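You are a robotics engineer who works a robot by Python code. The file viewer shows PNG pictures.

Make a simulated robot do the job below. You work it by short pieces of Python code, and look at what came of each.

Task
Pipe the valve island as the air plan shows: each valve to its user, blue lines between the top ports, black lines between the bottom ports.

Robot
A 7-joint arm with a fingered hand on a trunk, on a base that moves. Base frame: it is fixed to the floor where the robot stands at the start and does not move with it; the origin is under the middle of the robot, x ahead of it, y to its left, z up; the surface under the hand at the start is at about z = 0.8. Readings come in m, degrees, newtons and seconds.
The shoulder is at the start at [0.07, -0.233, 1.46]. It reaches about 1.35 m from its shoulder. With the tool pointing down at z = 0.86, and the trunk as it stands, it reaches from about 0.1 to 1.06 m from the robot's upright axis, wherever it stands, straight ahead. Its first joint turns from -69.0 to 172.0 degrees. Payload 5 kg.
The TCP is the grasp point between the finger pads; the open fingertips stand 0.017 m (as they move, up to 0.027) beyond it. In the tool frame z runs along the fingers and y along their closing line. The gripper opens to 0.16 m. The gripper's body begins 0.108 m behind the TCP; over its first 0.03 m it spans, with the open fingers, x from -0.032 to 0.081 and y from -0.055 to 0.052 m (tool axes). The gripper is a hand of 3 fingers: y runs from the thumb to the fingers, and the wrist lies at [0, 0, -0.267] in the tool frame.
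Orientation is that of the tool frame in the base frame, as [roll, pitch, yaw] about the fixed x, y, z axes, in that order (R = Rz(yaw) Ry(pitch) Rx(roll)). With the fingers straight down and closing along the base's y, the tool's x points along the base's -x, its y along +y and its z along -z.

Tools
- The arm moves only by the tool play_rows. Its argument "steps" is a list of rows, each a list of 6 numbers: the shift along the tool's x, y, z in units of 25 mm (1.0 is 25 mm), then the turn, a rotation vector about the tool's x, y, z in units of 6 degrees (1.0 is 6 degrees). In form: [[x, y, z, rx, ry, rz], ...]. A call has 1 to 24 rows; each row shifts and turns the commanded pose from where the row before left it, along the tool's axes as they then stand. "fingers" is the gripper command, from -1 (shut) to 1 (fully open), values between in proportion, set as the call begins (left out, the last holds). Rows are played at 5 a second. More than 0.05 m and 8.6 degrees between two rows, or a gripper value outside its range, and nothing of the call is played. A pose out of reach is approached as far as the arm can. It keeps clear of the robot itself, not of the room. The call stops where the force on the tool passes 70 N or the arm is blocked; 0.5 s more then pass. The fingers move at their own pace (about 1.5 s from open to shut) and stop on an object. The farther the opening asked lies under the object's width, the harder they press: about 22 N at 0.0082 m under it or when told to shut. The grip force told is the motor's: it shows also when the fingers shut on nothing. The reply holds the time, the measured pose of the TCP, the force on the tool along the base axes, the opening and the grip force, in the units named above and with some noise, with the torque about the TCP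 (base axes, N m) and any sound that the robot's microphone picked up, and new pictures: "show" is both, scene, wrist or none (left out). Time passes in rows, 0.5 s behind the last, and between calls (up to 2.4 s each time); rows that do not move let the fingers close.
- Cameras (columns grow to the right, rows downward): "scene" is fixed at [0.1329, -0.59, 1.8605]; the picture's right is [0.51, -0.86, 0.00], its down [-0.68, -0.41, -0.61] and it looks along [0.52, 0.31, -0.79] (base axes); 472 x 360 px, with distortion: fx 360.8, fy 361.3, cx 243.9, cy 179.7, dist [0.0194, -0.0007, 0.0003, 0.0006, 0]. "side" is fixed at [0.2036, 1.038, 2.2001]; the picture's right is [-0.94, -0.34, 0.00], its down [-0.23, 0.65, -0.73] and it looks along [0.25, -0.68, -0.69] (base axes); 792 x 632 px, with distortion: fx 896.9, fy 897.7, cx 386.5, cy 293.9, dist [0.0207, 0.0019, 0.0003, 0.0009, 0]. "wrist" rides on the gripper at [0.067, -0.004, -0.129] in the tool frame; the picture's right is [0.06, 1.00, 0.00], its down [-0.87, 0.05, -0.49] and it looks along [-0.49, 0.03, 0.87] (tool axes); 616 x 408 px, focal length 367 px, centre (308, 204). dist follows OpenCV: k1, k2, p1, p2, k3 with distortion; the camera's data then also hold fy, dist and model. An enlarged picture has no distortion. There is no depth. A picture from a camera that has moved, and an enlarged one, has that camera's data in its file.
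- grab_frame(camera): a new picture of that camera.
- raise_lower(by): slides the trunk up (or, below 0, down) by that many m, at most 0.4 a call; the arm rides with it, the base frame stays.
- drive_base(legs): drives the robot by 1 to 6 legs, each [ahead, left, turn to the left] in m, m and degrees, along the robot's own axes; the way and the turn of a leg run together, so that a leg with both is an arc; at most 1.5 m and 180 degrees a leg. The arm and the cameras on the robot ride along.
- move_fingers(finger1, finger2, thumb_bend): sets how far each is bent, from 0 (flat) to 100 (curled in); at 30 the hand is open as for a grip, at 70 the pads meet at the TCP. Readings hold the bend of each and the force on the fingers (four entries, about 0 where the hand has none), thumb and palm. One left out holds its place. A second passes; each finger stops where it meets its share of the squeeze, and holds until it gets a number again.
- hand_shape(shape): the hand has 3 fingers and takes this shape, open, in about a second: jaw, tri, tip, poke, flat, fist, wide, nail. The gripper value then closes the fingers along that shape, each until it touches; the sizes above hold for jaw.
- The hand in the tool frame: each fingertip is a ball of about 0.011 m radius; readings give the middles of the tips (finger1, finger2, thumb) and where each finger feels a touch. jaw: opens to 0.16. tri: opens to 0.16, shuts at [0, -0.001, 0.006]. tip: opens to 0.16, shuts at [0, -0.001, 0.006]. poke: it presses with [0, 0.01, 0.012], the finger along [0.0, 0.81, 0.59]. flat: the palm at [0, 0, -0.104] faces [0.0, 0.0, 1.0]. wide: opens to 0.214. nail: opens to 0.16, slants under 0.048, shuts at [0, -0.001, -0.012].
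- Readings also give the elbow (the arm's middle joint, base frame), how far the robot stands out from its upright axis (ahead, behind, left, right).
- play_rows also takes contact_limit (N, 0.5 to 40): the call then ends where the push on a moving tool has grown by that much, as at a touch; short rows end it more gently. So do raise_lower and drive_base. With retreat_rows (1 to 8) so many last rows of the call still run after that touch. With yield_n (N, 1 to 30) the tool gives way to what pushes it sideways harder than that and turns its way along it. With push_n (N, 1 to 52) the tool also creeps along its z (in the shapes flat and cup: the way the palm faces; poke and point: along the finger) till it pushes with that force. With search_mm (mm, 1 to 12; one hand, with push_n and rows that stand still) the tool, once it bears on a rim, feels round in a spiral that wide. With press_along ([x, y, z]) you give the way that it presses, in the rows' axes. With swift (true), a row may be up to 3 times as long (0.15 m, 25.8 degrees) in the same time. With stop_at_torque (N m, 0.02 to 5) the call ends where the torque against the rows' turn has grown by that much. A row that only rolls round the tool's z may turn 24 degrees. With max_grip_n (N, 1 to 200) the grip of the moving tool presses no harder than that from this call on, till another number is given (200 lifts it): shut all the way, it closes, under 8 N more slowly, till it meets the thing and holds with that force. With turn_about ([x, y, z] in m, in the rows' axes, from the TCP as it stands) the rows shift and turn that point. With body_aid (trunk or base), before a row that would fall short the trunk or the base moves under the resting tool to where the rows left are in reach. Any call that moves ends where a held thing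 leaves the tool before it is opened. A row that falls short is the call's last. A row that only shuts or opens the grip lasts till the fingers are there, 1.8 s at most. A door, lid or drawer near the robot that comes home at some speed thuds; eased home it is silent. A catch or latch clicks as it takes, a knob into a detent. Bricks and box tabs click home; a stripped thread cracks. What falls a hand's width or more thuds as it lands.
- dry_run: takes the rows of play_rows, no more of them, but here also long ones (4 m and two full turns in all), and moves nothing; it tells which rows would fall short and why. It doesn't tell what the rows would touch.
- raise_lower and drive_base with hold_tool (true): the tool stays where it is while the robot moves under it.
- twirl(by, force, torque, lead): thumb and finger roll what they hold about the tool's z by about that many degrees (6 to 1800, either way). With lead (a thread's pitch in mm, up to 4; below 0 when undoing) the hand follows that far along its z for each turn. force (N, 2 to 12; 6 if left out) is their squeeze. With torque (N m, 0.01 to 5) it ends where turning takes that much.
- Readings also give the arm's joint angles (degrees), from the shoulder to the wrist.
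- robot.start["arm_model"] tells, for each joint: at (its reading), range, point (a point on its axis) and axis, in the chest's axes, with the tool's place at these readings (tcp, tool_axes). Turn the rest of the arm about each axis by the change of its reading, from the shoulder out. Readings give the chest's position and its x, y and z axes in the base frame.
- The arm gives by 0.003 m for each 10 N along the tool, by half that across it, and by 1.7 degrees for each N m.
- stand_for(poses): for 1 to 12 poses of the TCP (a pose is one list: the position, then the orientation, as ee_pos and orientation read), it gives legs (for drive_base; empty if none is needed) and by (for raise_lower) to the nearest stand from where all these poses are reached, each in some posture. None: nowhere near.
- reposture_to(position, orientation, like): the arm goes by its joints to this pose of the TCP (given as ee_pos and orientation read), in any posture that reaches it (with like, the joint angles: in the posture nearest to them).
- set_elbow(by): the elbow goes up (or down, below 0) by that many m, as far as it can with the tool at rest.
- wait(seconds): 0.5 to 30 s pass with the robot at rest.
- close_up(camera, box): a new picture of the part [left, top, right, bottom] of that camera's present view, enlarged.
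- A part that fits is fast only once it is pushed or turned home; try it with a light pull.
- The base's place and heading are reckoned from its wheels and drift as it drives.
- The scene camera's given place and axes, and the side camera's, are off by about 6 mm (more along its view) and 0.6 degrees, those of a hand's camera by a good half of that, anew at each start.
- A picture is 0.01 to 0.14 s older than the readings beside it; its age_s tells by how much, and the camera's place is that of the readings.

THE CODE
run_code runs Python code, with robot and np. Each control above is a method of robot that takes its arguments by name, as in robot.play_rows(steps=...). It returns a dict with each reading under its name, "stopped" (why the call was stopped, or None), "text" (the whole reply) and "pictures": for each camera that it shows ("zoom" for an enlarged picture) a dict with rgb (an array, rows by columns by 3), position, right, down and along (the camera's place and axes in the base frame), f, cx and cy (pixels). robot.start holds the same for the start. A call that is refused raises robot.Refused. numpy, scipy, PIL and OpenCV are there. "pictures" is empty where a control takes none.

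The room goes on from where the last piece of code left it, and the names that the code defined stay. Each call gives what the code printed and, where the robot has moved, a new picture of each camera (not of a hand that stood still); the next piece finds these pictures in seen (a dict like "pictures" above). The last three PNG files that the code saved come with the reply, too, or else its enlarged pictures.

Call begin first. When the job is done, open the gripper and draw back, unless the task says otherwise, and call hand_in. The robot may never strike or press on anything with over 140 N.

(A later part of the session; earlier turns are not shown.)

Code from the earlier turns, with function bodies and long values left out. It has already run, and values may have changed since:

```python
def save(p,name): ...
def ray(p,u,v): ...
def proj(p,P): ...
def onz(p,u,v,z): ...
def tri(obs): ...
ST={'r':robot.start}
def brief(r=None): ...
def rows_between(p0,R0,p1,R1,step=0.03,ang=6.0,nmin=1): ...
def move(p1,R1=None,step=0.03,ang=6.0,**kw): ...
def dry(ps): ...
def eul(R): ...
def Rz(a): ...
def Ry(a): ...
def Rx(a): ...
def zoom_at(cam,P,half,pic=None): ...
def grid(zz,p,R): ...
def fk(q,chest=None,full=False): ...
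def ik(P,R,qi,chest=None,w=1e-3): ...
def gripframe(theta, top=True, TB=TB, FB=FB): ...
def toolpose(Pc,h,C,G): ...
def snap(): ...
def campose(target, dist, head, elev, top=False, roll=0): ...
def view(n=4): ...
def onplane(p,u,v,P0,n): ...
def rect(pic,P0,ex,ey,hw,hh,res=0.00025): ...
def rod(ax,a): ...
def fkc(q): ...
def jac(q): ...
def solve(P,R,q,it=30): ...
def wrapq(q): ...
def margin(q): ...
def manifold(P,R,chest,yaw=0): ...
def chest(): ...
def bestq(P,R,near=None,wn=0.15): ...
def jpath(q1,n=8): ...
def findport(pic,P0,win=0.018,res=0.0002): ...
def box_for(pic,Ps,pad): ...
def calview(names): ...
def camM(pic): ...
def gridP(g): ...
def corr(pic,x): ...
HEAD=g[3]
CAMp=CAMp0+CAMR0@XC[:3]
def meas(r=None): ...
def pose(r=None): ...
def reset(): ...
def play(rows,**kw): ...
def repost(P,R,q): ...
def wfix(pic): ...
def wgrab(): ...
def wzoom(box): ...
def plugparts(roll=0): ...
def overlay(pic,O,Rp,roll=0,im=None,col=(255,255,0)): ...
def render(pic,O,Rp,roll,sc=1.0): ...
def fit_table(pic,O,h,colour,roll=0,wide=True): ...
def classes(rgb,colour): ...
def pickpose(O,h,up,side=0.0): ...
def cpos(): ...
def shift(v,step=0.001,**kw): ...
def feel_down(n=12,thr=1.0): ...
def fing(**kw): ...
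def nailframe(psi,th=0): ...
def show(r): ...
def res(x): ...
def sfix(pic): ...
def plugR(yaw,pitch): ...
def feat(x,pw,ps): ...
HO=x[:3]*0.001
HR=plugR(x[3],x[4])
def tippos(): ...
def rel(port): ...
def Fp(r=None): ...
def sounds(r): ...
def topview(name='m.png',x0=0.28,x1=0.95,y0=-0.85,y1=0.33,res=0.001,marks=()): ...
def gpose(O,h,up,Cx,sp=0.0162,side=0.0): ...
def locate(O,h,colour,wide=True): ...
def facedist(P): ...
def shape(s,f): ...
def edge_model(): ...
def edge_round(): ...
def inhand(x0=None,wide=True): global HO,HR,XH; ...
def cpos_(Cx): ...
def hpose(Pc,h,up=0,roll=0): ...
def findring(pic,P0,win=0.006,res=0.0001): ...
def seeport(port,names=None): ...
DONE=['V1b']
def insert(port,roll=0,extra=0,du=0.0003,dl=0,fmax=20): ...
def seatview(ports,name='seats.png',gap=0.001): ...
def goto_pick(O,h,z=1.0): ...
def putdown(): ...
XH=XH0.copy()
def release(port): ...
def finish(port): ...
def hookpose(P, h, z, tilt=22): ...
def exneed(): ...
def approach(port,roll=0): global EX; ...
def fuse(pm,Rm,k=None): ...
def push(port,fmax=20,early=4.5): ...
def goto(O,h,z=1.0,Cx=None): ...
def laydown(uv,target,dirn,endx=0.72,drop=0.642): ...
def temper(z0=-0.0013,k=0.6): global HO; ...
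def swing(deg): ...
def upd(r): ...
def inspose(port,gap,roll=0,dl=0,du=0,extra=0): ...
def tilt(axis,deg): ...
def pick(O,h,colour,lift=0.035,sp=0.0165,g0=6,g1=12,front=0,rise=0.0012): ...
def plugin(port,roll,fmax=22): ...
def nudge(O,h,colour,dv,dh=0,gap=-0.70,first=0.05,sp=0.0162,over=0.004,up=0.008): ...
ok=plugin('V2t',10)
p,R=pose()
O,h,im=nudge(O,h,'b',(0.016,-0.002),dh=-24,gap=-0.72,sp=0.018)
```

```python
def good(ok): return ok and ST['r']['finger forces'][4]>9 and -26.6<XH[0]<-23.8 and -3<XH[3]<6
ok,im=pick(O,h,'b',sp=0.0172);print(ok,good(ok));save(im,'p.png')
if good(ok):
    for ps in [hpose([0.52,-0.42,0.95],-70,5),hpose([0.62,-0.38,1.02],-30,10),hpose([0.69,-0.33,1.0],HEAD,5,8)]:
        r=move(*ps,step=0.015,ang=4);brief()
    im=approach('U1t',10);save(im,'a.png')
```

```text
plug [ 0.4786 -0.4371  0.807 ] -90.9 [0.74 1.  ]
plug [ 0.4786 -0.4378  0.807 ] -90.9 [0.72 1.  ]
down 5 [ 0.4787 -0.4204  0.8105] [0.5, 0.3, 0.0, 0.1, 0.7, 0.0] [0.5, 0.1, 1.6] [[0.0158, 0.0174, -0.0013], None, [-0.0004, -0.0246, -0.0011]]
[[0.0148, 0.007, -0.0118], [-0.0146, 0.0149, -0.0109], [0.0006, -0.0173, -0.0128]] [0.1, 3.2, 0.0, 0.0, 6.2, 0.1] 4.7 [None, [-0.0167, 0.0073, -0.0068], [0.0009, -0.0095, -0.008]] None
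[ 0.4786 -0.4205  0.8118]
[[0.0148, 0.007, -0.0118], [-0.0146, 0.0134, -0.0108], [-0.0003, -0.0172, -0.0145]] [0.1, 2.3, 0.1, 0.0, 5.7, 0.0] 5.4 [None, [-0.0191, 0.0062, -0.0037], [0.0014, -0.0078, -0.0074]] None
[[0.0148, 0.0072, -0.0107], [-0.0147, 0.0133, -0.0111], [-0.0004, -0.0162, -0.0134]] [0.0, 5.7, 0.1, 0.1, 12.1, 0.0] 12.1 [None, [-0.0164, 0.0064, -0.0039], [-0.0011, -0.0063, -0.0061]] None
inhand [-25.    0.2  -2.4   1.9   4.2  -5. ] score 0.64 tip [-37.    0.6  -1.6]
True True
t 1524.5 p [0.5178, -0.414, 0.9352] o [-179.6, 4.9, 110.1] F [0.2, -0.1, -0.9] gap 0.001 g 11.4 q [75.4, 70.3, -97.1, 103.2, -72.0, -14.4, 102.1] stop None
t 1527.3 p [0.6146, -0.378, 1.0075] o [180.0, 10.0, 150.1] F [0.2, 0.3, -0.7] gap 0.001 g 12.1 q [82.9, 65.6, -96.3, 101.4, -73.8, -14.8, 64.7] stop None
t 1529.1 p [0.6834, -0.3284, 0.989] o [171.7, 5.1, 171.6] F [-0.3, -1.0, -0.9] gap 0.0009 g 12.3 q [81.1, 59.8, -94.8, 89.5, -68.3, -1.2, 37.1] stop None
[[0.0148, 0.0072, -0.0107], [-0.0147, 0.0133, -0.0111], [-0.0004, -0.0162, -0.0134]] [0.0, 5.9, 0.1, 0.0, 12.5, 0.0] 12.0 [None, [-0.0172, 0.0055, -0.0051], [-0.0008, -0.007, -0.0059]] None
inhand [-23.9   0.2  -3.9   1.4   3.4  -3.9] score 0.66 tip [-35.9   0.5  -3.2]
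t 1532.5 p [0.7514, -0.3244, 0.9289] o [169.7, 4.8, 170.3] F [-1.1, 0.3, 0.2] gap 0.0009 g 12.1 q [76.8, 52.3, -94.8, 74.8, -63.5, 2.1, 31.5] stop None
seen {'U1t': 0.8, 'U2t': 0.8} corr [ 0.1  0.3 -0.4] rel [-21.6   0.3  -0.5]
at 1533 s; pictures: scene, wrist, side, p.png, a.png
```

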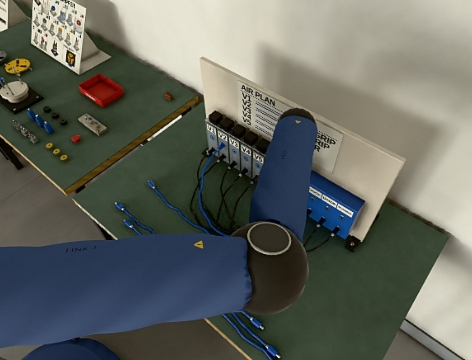

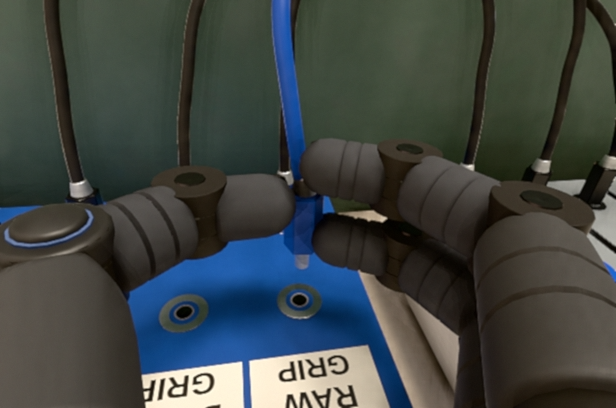

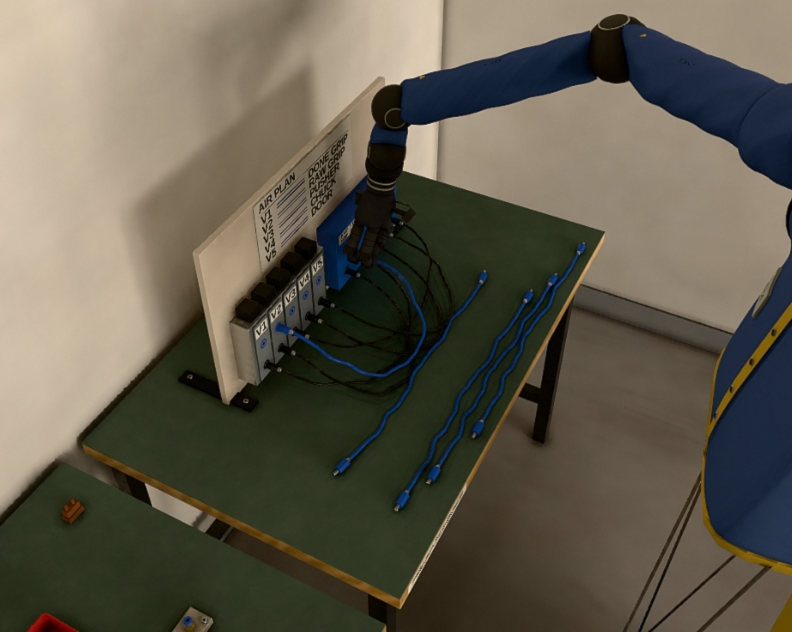

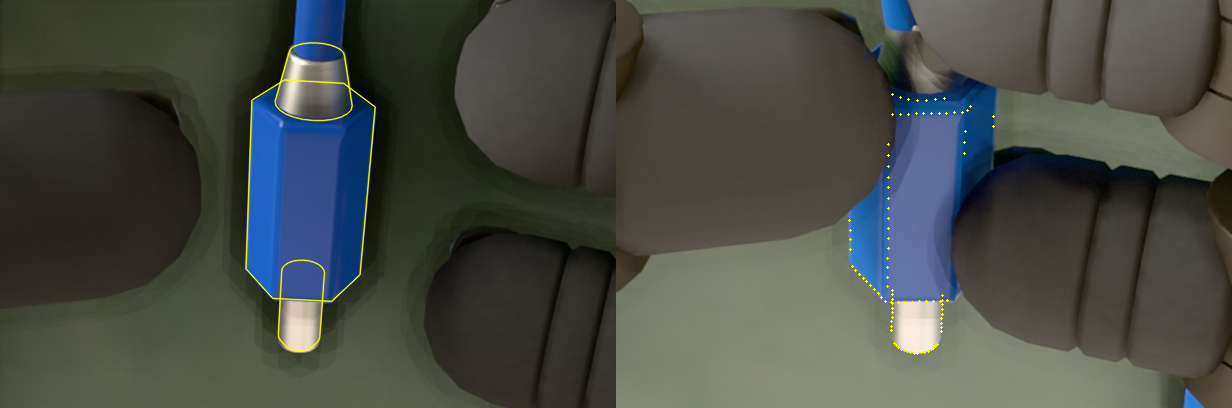

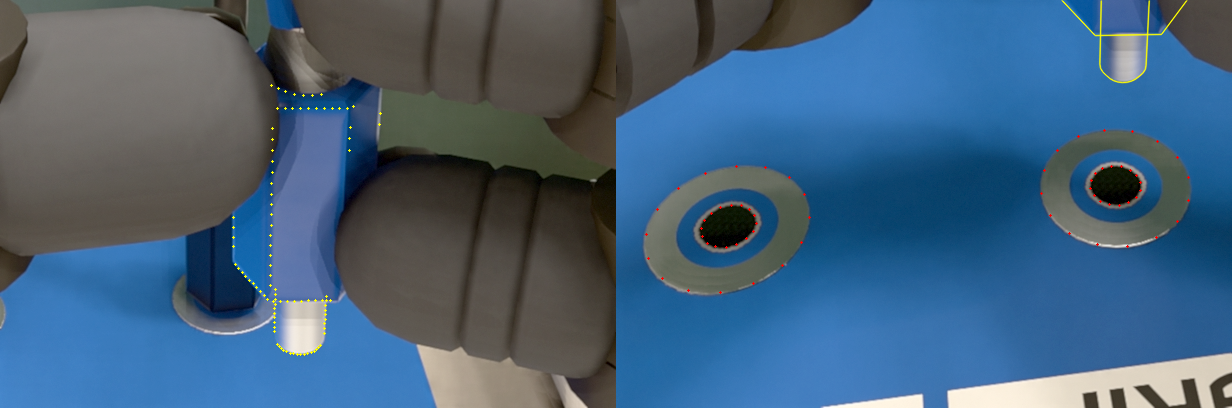

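```python
temper()
ok=plugin('U1t',10);print(ok,DONE)
if ok: topview()
```

```text
tempered 1.1
tempered 0.5
seen {'U1t': 0.77, 'U2t': 0.8} corr [0.5 0.  0.7] rel [-11.5   0.1   0.7]
SOUND ['heard: snap']
-0:-1,-0,1 1:0,0,-1 2:1,-0,-0 3:-1,-0,-0 4:-2,-0,-2 5:-4,0,-1 6:-4,0,0 7:-6,-1,-0 8:-6,0,-0 9:-7,-0,1 10:-9,0,0 11:-10,0,1 12:-11,0,-1 13:-11,1,-0 14:-12,1,0 15:-10,0,-1 16:-13,0,0['heard: snap']
[0.0, 10.0, 0.0, 0.0, 13.4, 0.0] [-0.03, -0.1, 0.08] [None, [-0.0191, 0.0059, -0.0045], [-0.0001, -0.0067, -0.0065]] [16.  -0.  -0.4]
pull [-8.1, -4.3, -1.9, 5.4] True []
seat [13.4 -0.  -0.4] [0.8 0.6 0.1]
[0.0, 0.0, 0.0, 0.0, 0.0, 0.0] [ 0.2  0.3 -0.1] []
[ 0.2 -0.4 -0.8] []
True ['V1b', 'U1b', 'V2b', 'U2b', 'V3b', 'V4b', 'U3b', 'V5b', 'U4b', 'U5b', 'V2t', 'U1t']
at 1552 s; pictures: scene, wrist, side, m.png
```

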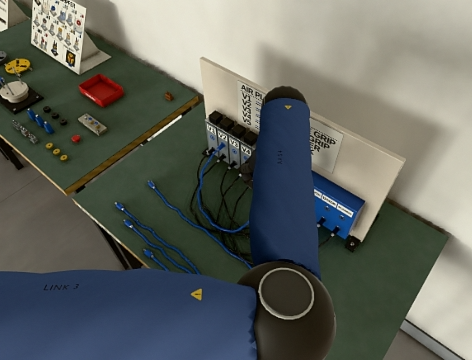

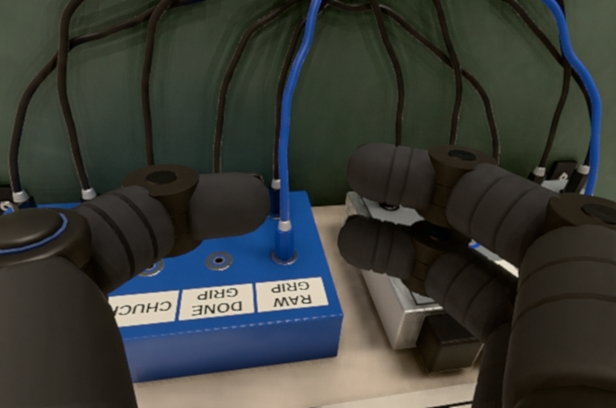

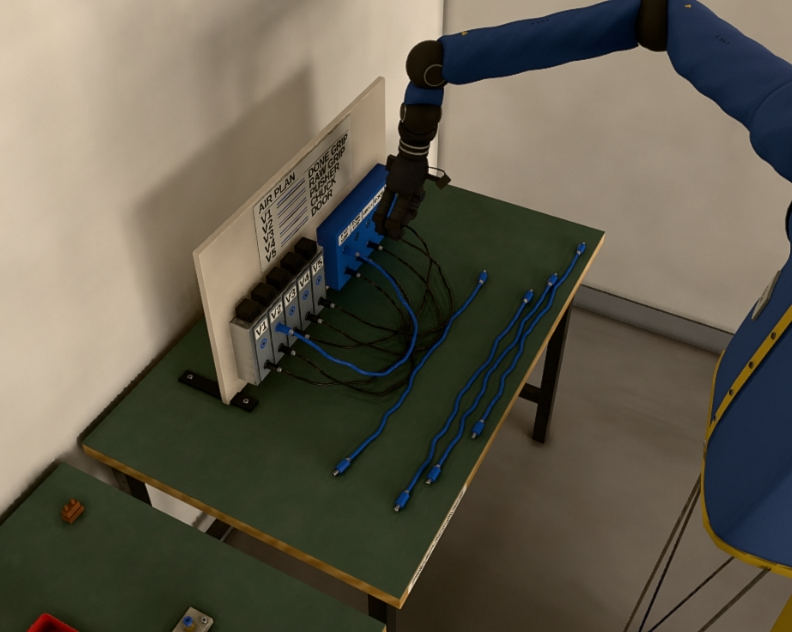

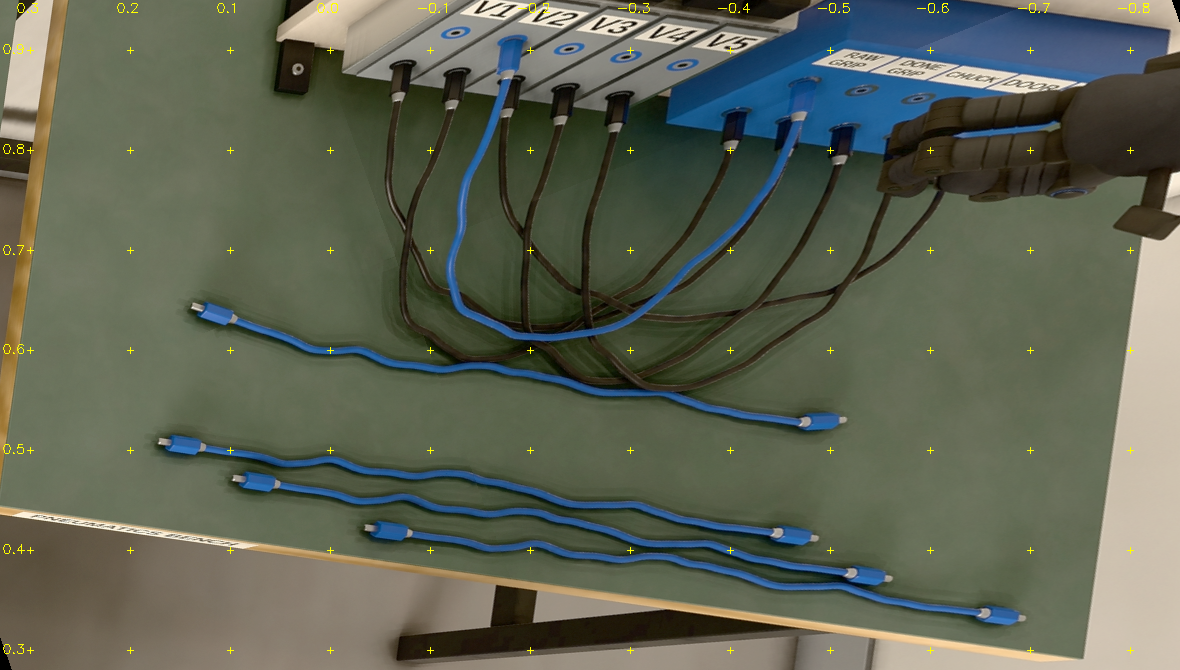

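```python
p,R=pose();move([0.64,-0.28,1.08],R)
O=np.array([0.6386,0.1296]);h=71
goto(O,h,1.06)
ok,im=pick(O,h,'b',sp=0.0172);print(ok,good(ok));save(im,'p.png')
print(dry([hpose([0.70,0.04,1.0],20,5,-5),inspose('V1t',0.06,-20),inspose('V1t',0.0,-20)])[:400])
```

```text
[97.1, 22.9, -111.0, 99.9, -71.0, 3.1, 5.6] [-0.  0.  0.]
plug [0.6399 0.1296 0.807 ] 71.4 [0.75 1.  ]
plug [0.64   0.1277 0.807 ] 71.3 [0.78 1.  ]
down 7 [0.6346 0.1115 0.8098] [0.6, 0.1, 0.0, 0.0, 1.6, 0.0] [0.7, -0.9, 2.9] [[0.0157, 0.0179, -0.0022], None, [0.0, -0.0252, -0.0017]]
[[0.0144, 0.0068, -0.0112], [-0.0146, 0.0165, -0.0104], [-0.0003, -0.0185, -0.0129]] [0.0, 3.0, 0.0, 0.1, 5.2, 0.0] 4.7 [None, [-0.016, 0.0083, -0.0067], [0.0002, -0.0098, -0.008]] None
[0.6343 0.1116 0.8115]
[[0.0144, 0.0068, -0.0112], [-0.0149, 0.0148, -0.0113], [-0.0002, -0.0159, -0.0135]] [0.1, 2.5, 0.0, 0.0, 6.0, 0.0] 5.9 [None, [-0.0194, 0.0063, -0.0036], [-0.0001, -0.0069, -0.009]] None
[[0.0147, 0.007, -0.0098], [-0.0154, 0.0138, -0.0112], [-0.0003, -0.0154, -0.0146]] [0.1, 5.6, 0.0, 0.1, 12.1, 0.0] 12.1 [None, [-0.0176, 0.0061, -0.0053], [0.0006, -0.0069, -0.0073]] None
inhand [-25.3   1.1  -3.6   2.5   3.3  -4.4] score 0.63 tip [-37.3   1.6  -2.9]
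True True
every row is in reach
fingertips at the last pose, as now bent (base frame): [[0.799, -0.002, 0.938], [0.83, 0.001, 0.938], [0.811, -0.023, 0.95]]
at 1573 s; pictures: scene, wrist, side, p.png
```

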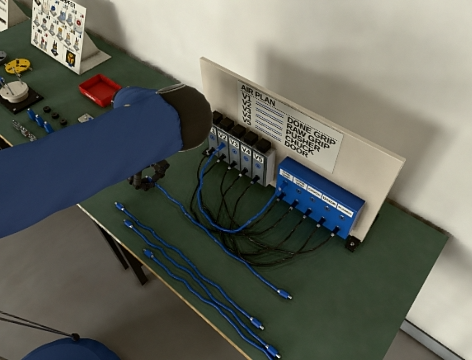

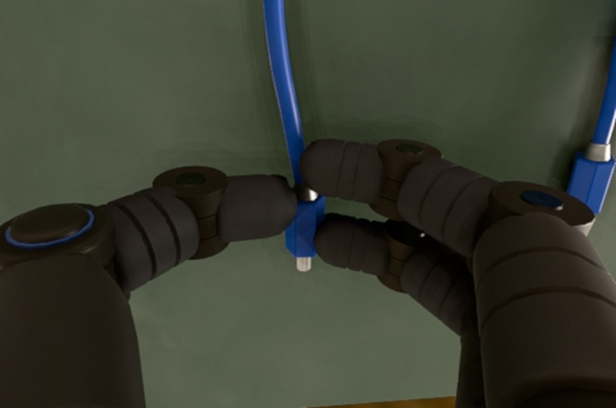

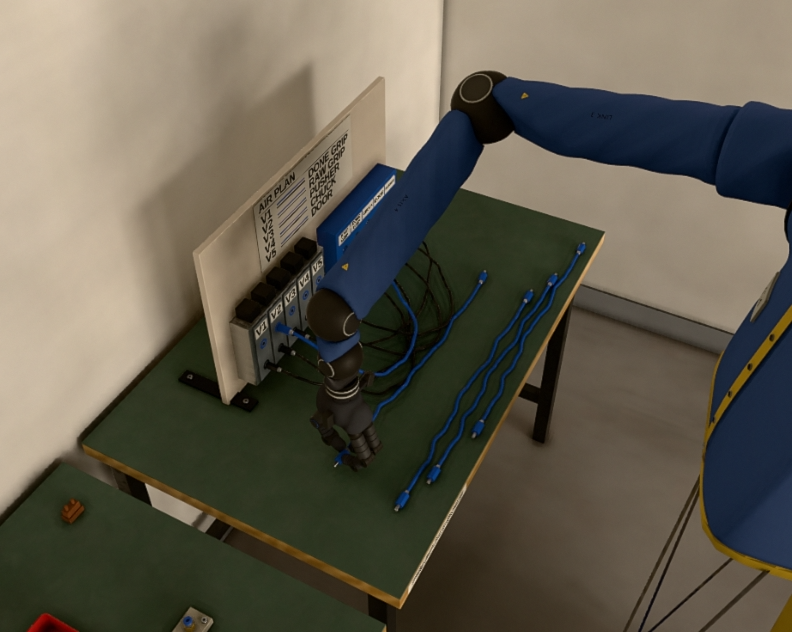

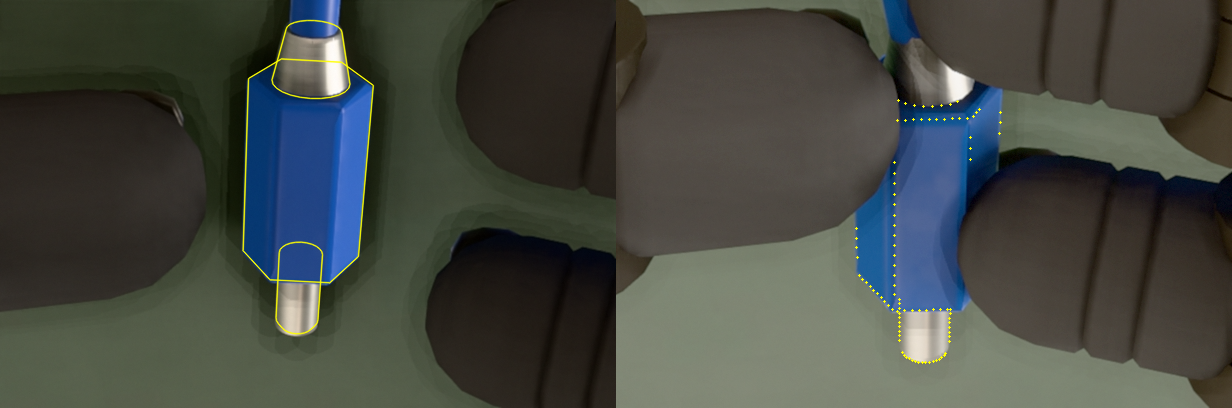

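```python
for ps in [hpose([0.63,0.08,0.97],50,8),hpose([0.68,0.02,1.03],15,10,-5),hpose([0.745,0.0,1.0],HEAD,5,-15)]:
    r=move(*ps,step=0.015,ang=4);brief()
im=approach('V1t',-22);save(im,'a.png')
```

```text
t 1574.9 p [0.6249, 0.0769, 0.9555] o [-179.7, 8.0, -129.9] F [-0.6, 0.4, -0.1] gap 0.0023 g 11.4 q [88.9, 30.1, -111.3, 102.8, -61.5, -9.2, 21.0] stop None
t 1577.6 p [0.6745, 0.0195, 1.0174] o [-175.0, 10.5, -165.0] F [0.1, -0.3, 0.2] gap 0.0023 g 12.1 q [92.2, 31.3, -108.6, 102.3, -70.9, -13.7, 55.8] stop None
t 1579.5 p [0.7377, -0.0034, 0.9885] o [-164.9, 5.2, 171.5] F [0.7, 0.3, 0.3] gap 0.0023 g 11.9 q [95.3, 17.1, -121.0, 81.8, -74.5, -0.5, 74.0] stop None
[[0.0147, 0.007, -0.0098], [-0.0154, 0.0138, -0.0112], [-0.0003, -0.0154, -0.0146]] [0.1, 5.6, 0.0, 0.0, 12.4, 0.1] 12.0 [None, [-0.0168, 0.0062, -0.0048], [-0.001, -0.0069, -0.0072]] None
inhand [-25.1   1.   -3.7   2.4   3.9  -5. ] score 0.56 tip [-37.1   1.5  -2.9]
t 1583.2 p [0.7928, -0.0119, 0.93] o [-158.2, 4.8, 173.0] F [0.2, 0.0, -0.1] gap 0.0023 g 11.8 q [89.7, 8.7, -125.0, 63.9, -75.7, 0.7, 65.3] stop None
seen {'V1t': 0.7, 'V2t': 0.25} corr [0.2 0.2 0.1] rel [-22.1   0.5   0.4]
at 1583 s; pictures: scene, wrist, side, a.png
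```

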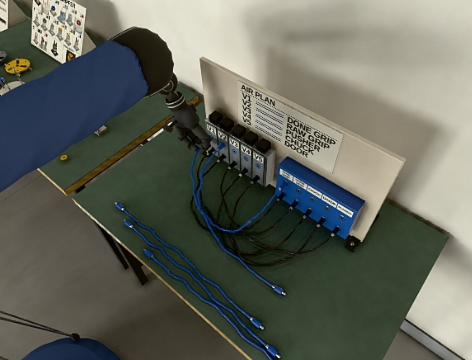

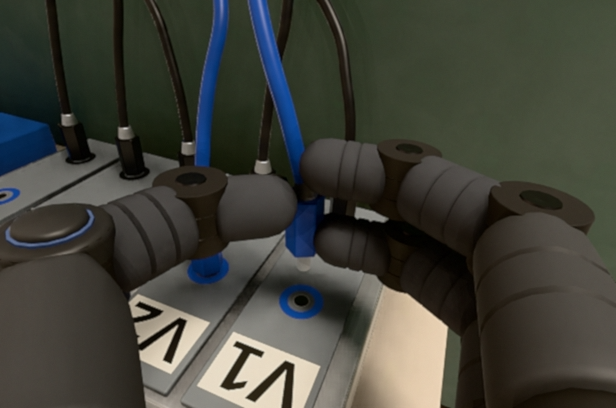

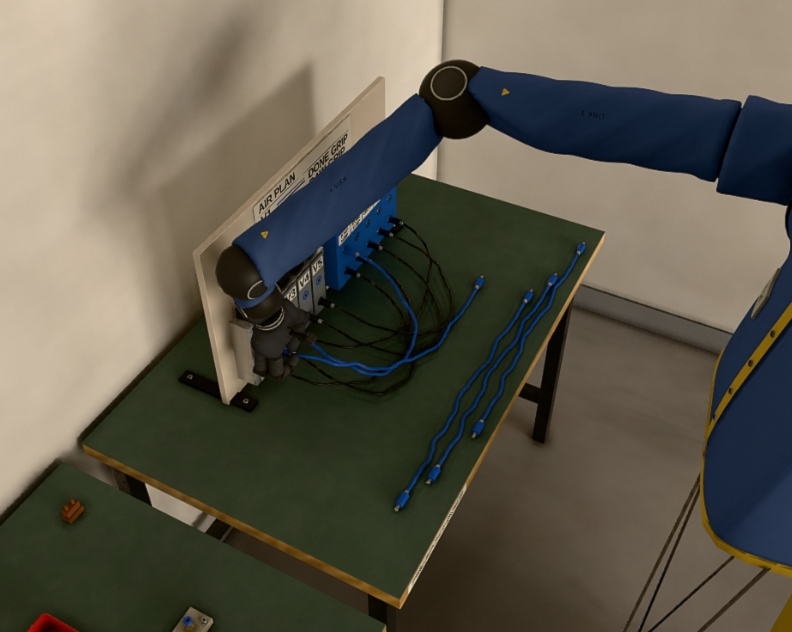

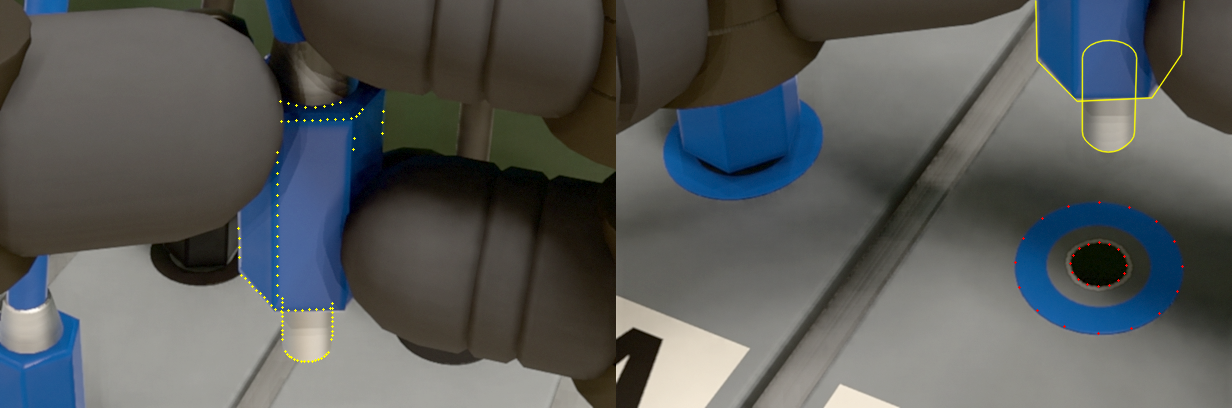

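```python
ok=plugin('V1t',-22);print(ok,DONE)
if ok: topview()
```

```text
tempered 1.0
seen {'V1t': 0.7, 'V2t': 0.26} corr [ 0.  -0.4  0.2] rel [-11.9  -0.4   0.2]
SOUND ['heard: snap']
0:-0,-0,-0 1:-0,1,0 2:-1,0,-0 3:-3,0,1 4:-3,1,0 5:-3,-1,-0 6:-3,-0,1 7:-4,0,1 8:-7,0,-1 9:-7,-0,1 10:-9,1,0 11:-10,1,0 12:-12,-1,2 13:-9,0,0 14:-9,0,0['heard: snap']
[0.0, 6.3, 0.1, 0.0, 13.7, 0.0] [-0.01, -0.08, 0.0] [None, [-0.0181, 0.0061, -0.0053], [0.0001, -0.0072, -0.0063]] [14.  -0.   0.3]
pull [-8.6, -4.8, 3.5, 7.5] True []
seat [11.4 -0.   0.3] [ 5.5  1.7 -1.2]
[0.0, 0.1, 0.0, 0.1, 0.1, 0.1] [ 0.8 -0.  -0.1] []
[-0.8  0.3 -0.3] []
True ['V1b', 'U1b', 'V2b', 'U2b', 'V3b', 'V4b', 'U3b', 'V5b', 'U4b', 'U5b', 'V2t', 'U1t', 'V1t']
at 1601 s; pictures: scene, wrist, side, m.png
```

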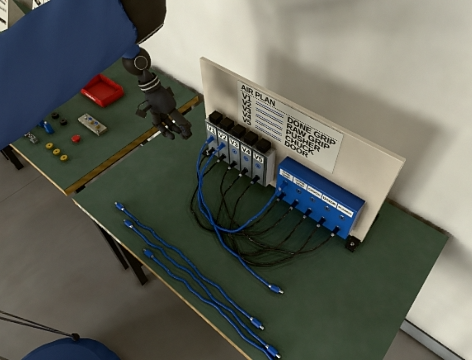

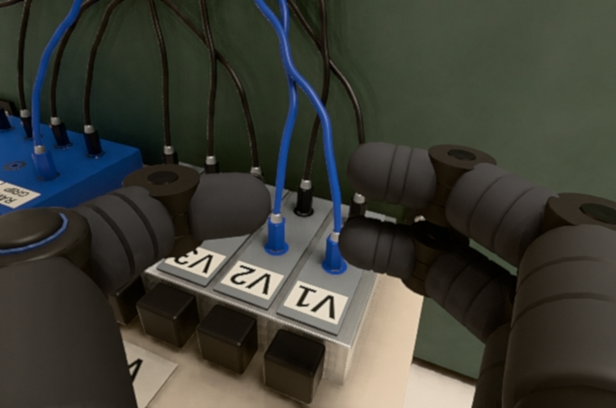

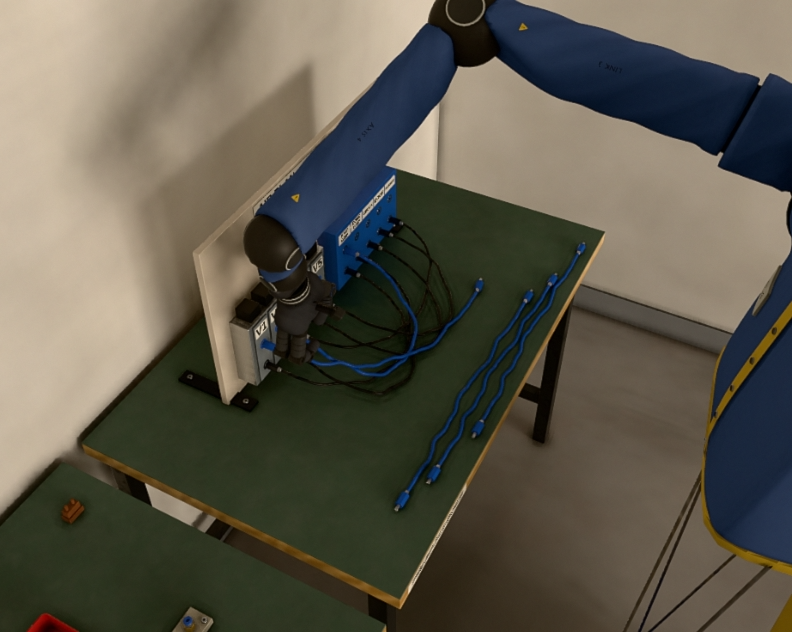

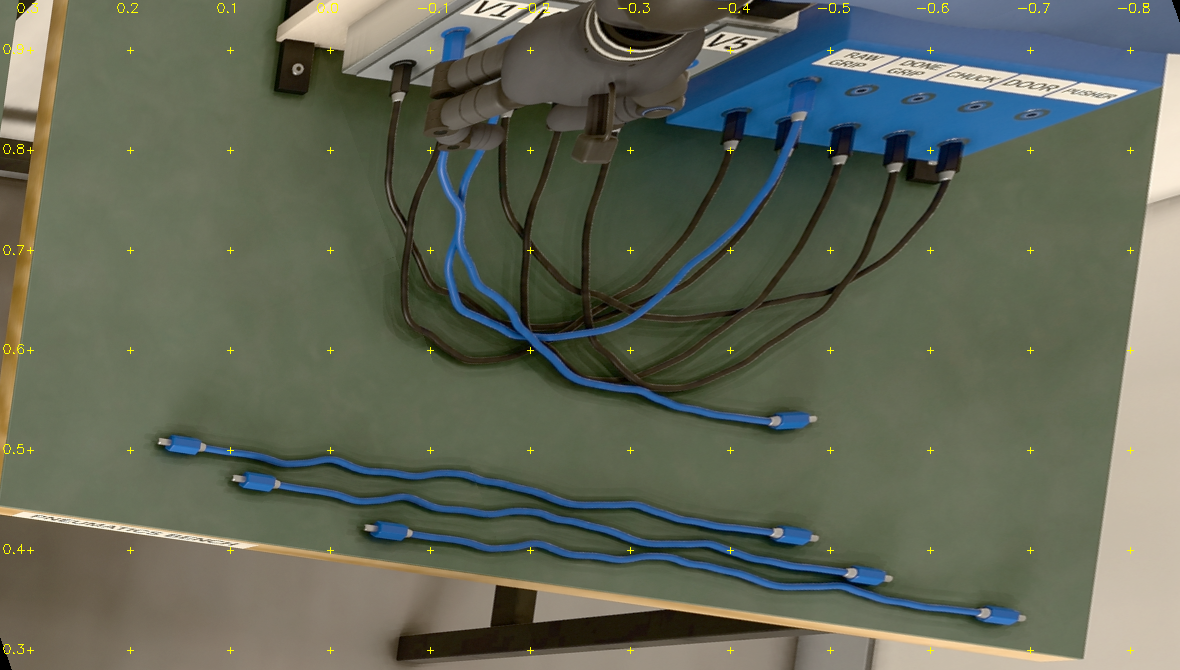

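```python
p,R=pose();move([0.64,-0.02,1.10],R)
O=np.array([0.530,-0.472]);h=-87
goto(O,h,1.06)
ok,im=pick(O,h,'b',sp=0.0172);print(ok,good(ok));save(im,'p.png')
if good(ok):
    for ps in [hpose([0.55,-0.43,0.95],-70,5),hpose([0.63,-0.40,1.02],-30,10,10),hpose([0.68,-0.38,1.0],HEAD,5,22)]:
        r=move(*ps,step=0.015,ang=4);brief()
    im=approach('U2t',28);save(im,'a.png')
```

```text
[109.6, 71.5, -126.8, 103.7, -71.0, 1.2, 117.8] [-0.     0.    -0.001]
plug [ 0.5314 -0.4695  0.807 ] -87.0 [0.77 1.  ]
plug [ 0.531  -0.4696  0.807 ] -87.1 [0.72 1.  ]
down 5 [ 0.5297 -0.4525  0.8107] [1.7, 0.1, 0.1, 0.0, 0.1, 0.1] [0.0, 0.1, 1.9] [[0.0174, 0.0179, -0.001], None, None]
[[0.015, 0.0074, -0.011], [-0.0154, 0.0137, -0.0123], [0.0004, -0.0184, -0.013]] [0.1, 2.3, 0.0, 0.0, 5.4, 0.1] 4.6 [None, [-0.0161, 0.0065, -0.0076], [0.0, -0.0091, -0.0082]] None
[ 0.5296 -0.4525  0.8122]
[[0.0154, 0.0078, -0.0097], [-0.0151, 0.0145, -0.0109], [-0.0006, -0.0158, -0.013]] [0.0, 2.7, 0.0, 0.0, 6.4, 0.0] 5.5 [None, [-0.0192, 0.0065, -0.0037], [-0.0002, -0.008, -0.007]] None
[[0.0145, 0.0069, -0.0106], [-0.0151, 0.0145, -0.0109], [-0.0006, -0.0158, -0.013]] [0.0, 5.7, 0.0, 0.0, 11.7, 0.1] 11.6 [None, [-0.0191, 0.006, -0.0034], [-0.0026, -0.0071, -0.0064]] None
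inhand [-24.6   0.1  -3.2   0.8   2.9  -4.3] score 0.63 tip [-36.6   0.3  -2.6]
True True
t 1623.6 p [0.5493, -0.4226, 0.9369] o [179.7, 5.0, 109.9] F [-0.4, 0.2, -0.1] gap 0.0019 g 12.1 q [93.7, 66.9, -119.7, 100.7, -64.6, -8.5, 102.9] stop None
t 1626.8 p [0.6269, -0.3968, 1.0052] o [169.8, 10.2, 150.0] F [0.5, 0.2, -0.6] gap 0.002 g 12.2 q [97.3, 69.7, -117.2, 101.2, -55.5, -5.5, 59.0] stop None
t 1628.8 p [0.6742, -0.3741, 0.9883] o [157.8, 5.0, 171.8] F [-0.6, -0.1, -0.2] gap 0.0021 g 12.4 q [93.3, 64.1, -116.4, 85.6, -50.8, 19.3, 32.4] stop None
[[0.0145, 0.0069, -0.0106], [-0.0151, 0.0124, -0.0116], [-0.0006, -0.0158, -0.013]] [0.0, 5.6, 0.0, 0.0, 11.9, 0.0] 12.0 [None, [-0.0177, 0.0057, -0.0044], [-0.002, -0.0072, -0.0058]] None
inhand [-24.1  -0.1  -4.4  -0.2   1.8  -4.8] score 0.63 tip [-36.1  -0.1  -4. ]
t 1632.3 p [0.7402, -0.374, 0.9295] o [152.2, 4.3, 169.7] F [-0.2, 0.2, 0.2] gap 0.0021 g 12.0 q [85.6, 56.6, -115.4, 70.5, -43.3, 29.1, 31.4] stop None
seen {'U2t': 0.81, 'U3t': 0.8} corr [-0.2 -0.2 -0. ] rel [-22.7  -0.3  -0.1]
at 1632 s; pictures: scene, wrist, side, p.png, a.png
```

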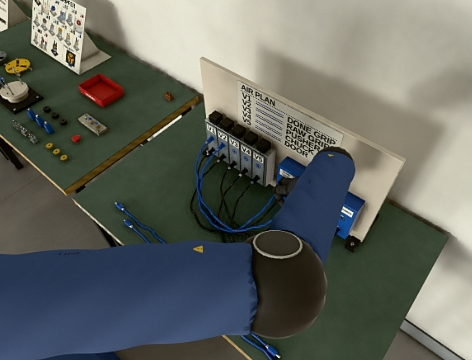

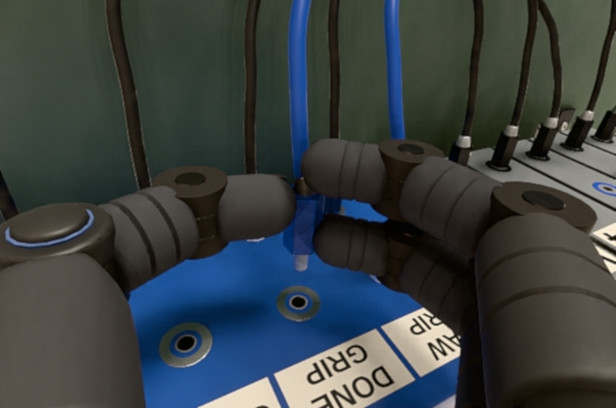

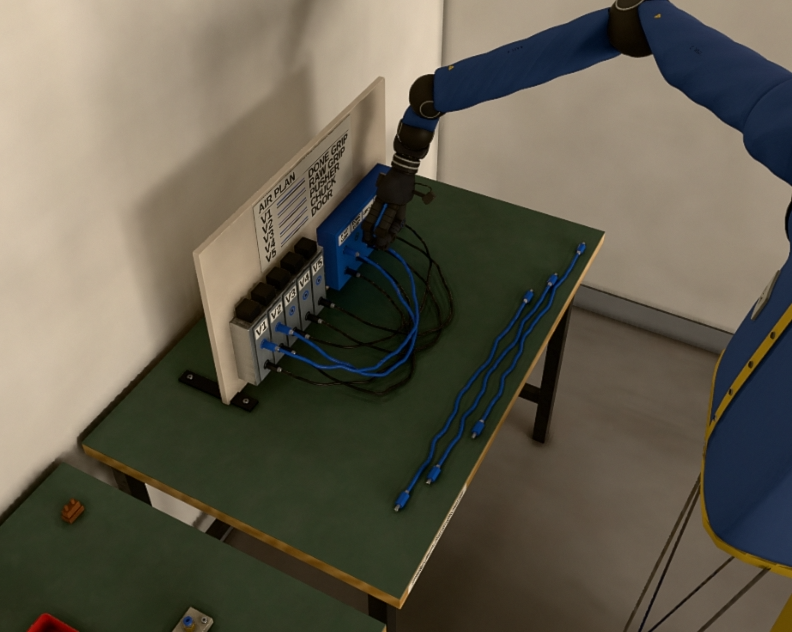

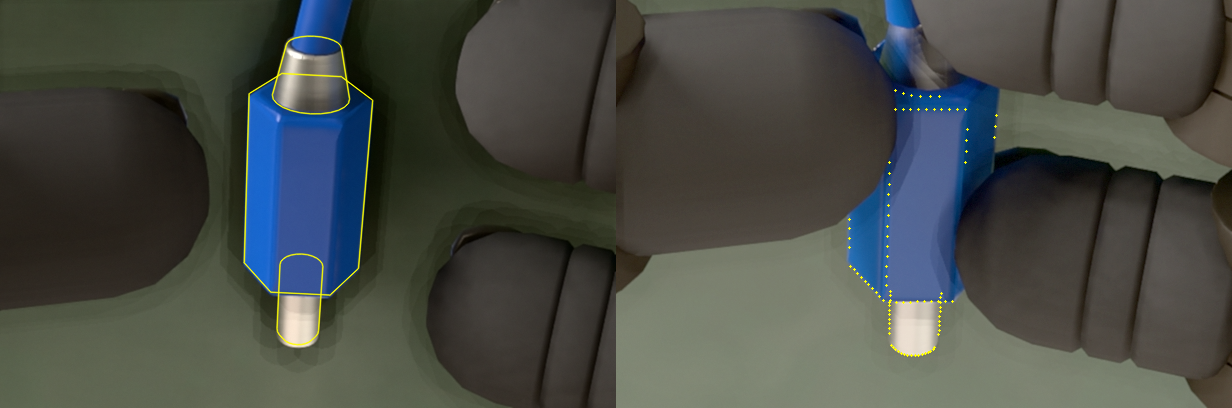

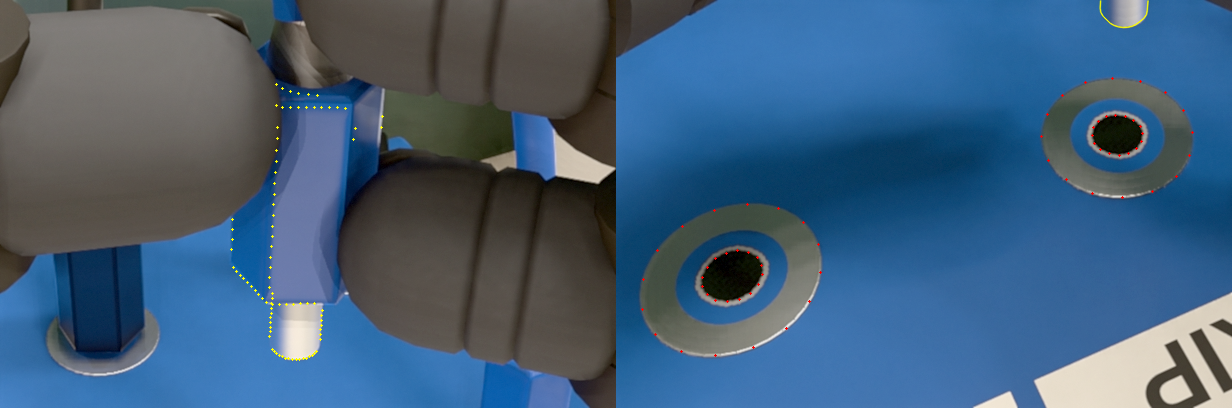

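```python
def temper(z0=-0.0013,k=0.65):
    global HO
    if ST['r']['finger forces'][4]<9: return
    tip=HO+HR[:,0]*0.012;d=tip-CAMp;dz=k*(z0-tip[2]);HO=HO+d/d[2]*dz;print('tempered',round(dz*1000,1))
ok=plugin('U2t',28);print(ok,DONE)
if ok: topview()
```

```text
tempered 1.7
seen {'U2t': 0.77, 'U3t': 0.8} corr [ 0.5 -0.4 -0.1] rel [-11.4  -0.3  -0.1]
SOUND ['heard: snap']
-0:1,-0,-1 1:0,0,0 2:-1,0,-0 3:-1,-0,-0 4:-1,1,-0 5:-2,-0,-0 6:-2,-1,-1 7:-4,-0,-0 8:-5,-2,0 9:-7,-0,-1 10:-7,-0,-1 11:-10,1,-1 12:-10,-1,-0 13:-13,-1,2 14:-14,-0,-0 15:-17,-1,-0 16:-18,0,0 17:-17,-0,2 18:-19,1,2 19:-22,-0,2 20:-18,-3,-1['heard: snap']
[0.0, 15.3, 0.1, 0.0, 15.8, 0.0] [-0.07, -0.26, 0.08] [None, [-0.0197, 0.0071, -0.0067], [-0.0017, -0.008, -0.0047]] [20.  -0.   1.6]
pull [-7.7, -4.9, -0.6, 1.9, 4.7] True []
seat [12.4 -0.   1.6] [ 2.1 -0.6 -4.3]
[0.0, 0.1, 0.0, 0.0, 0.0, 0.0] [ 0.7 -0.3 -0.2] []
[-0.7 -0.1  0. ] []
True ['V1b', 'U1b', 'V2b', 'U2b', 'V3b', 'V4b', 'U3b', 'V5b', 'U4b', 'U5b', 'V2t', 'U1t', 'V1t', 'U2t']
at 1654 s; pictures: scene, wrist, side, m.png
```

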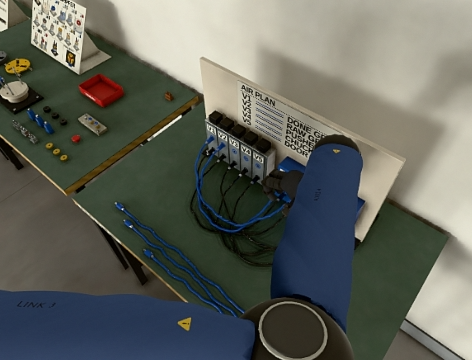

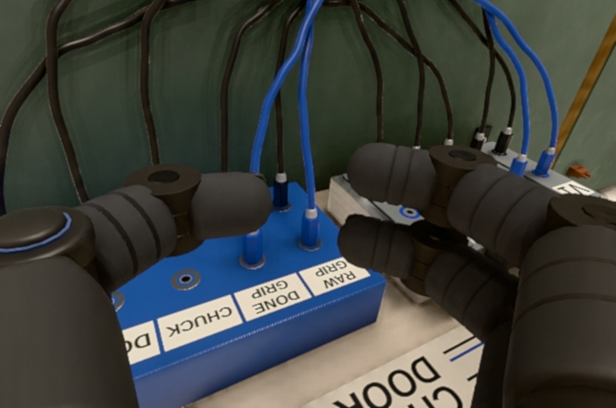

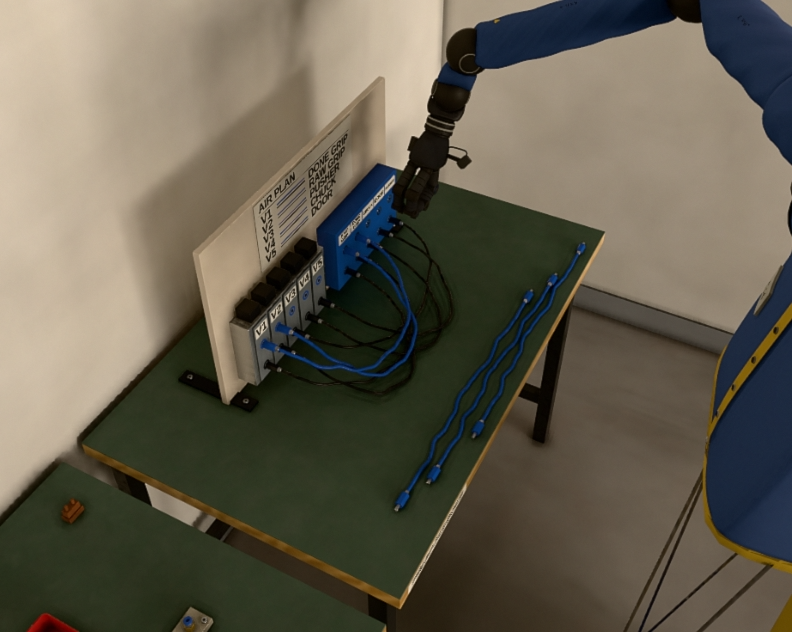

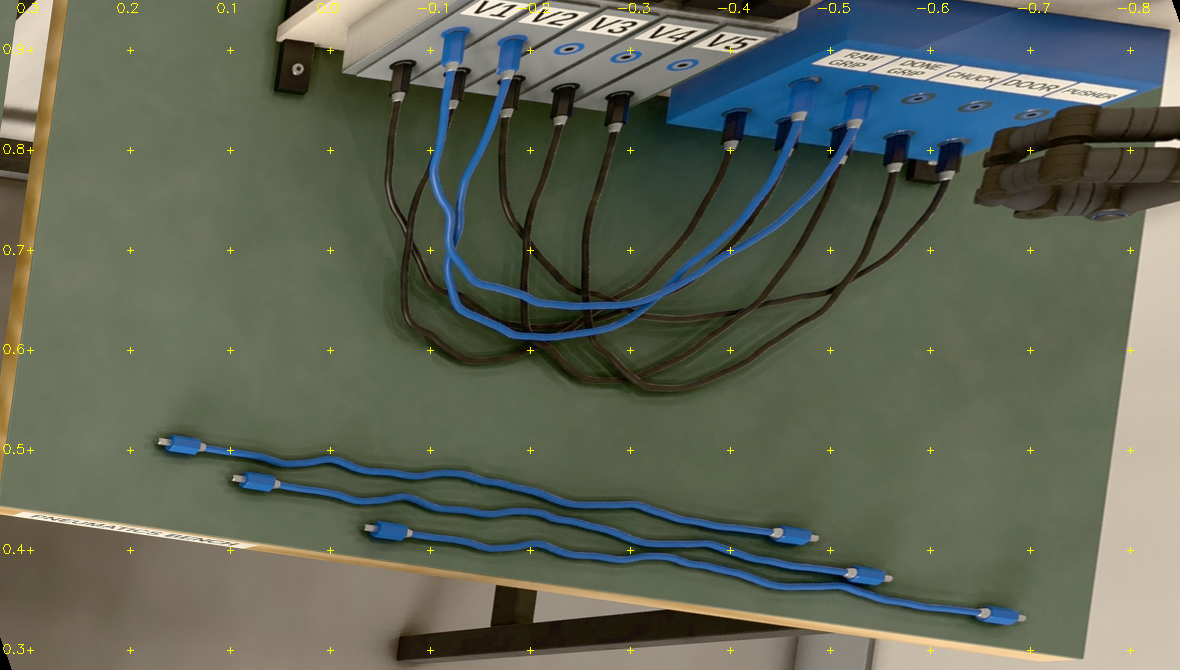

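```python
p,R=pose();move([0.60,-0.34,1.10],R)
O=np.array([0.507,0.160]);h=83
goto(O,h,1.06)
ok,im=pick(O,h,'b',sp=0.0172);print(ok,good(ok));save(im,'p.png')
UPP=[hpose([0.54,0.10,1.0],65,15),hpose([0.58,-0.05,1.25],25,45),hpose([0.58,-0.25,1.45],HEAD,60),hpose([0.60,-0.40,1.55],HEAD,65),hpose([0.63,-0.52,1.55],HEAD,65)]
print(dry(UPP)[:300])
```

```text
[97.9, 21.6, -112.4, 115.7, -69.7, -1.9, 9.4] [0. 0. 0.]
plug [0.5073 0.1615 0.807 ] 81.4 [0.78 1.  ]
plug [0.5079 0.1617 0.807 ] 81.3 [0.78 1.  ]
down 5 [0.5047 0.1445 0.8101] [0.1, 1.2, 0.0, 0.0, 2.1, 0.1] [0.2, -0.1, 3.1] [None, [-0.0139, 0.0197, -0.0012], [0.001, -0.0236, -0.0012]]
[[0.0152, 0.0062, -0.0106], [-0.0152, 0.0138, -0.0118], [-0.0001, -0.0176, -0.0135]] [0.0, 2.3, 0.0, 0.1, 5.5, 0.0] 5.0 [None, [-0.0155, 0.0078, -0.007], [0.0009, -0.0101, -0.0079]] None
[0.5048 0.1443 0.8116]
[[0.0152, 0.0062, -0.0106], [-0.0145, 0.014, -0.011], [-0.0004, -0.0166, -0.0137]] [0.0, 2.3, 0.0, 0.1, 5.4, 0.0] 6.3 [None, [-0.0178, 0.0051, -0.005], [0.0011, -0.0077, -0.0082]] None
[[0.0152, 0.0065, -0.0099], [-0.0143, 0.0124, -0.0101], [0.0002, -0.016, -0.0138]] [0.0, 5.8, 0.0, 0.1, 12.2, 0.0] 12.1 [None, [-0.0185, 0.0061, -0.0033], [-0.0011, -0.0079, -0.0063]] None
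inhand [-25.8  -0.   -2.4   1.8   4.   -4.9] score 0.63 tip [-37.8   0.3  -1.6]
True True
every row is in reach
fingertips at the last pose, as now bent (base frame): [[0.621, -0.512, 1.53], [0.634, -0.506, 1.557], [0.622, -0.534, 1.545]]
at 1677 s; pictures: scene, wrist, side, p.png
```

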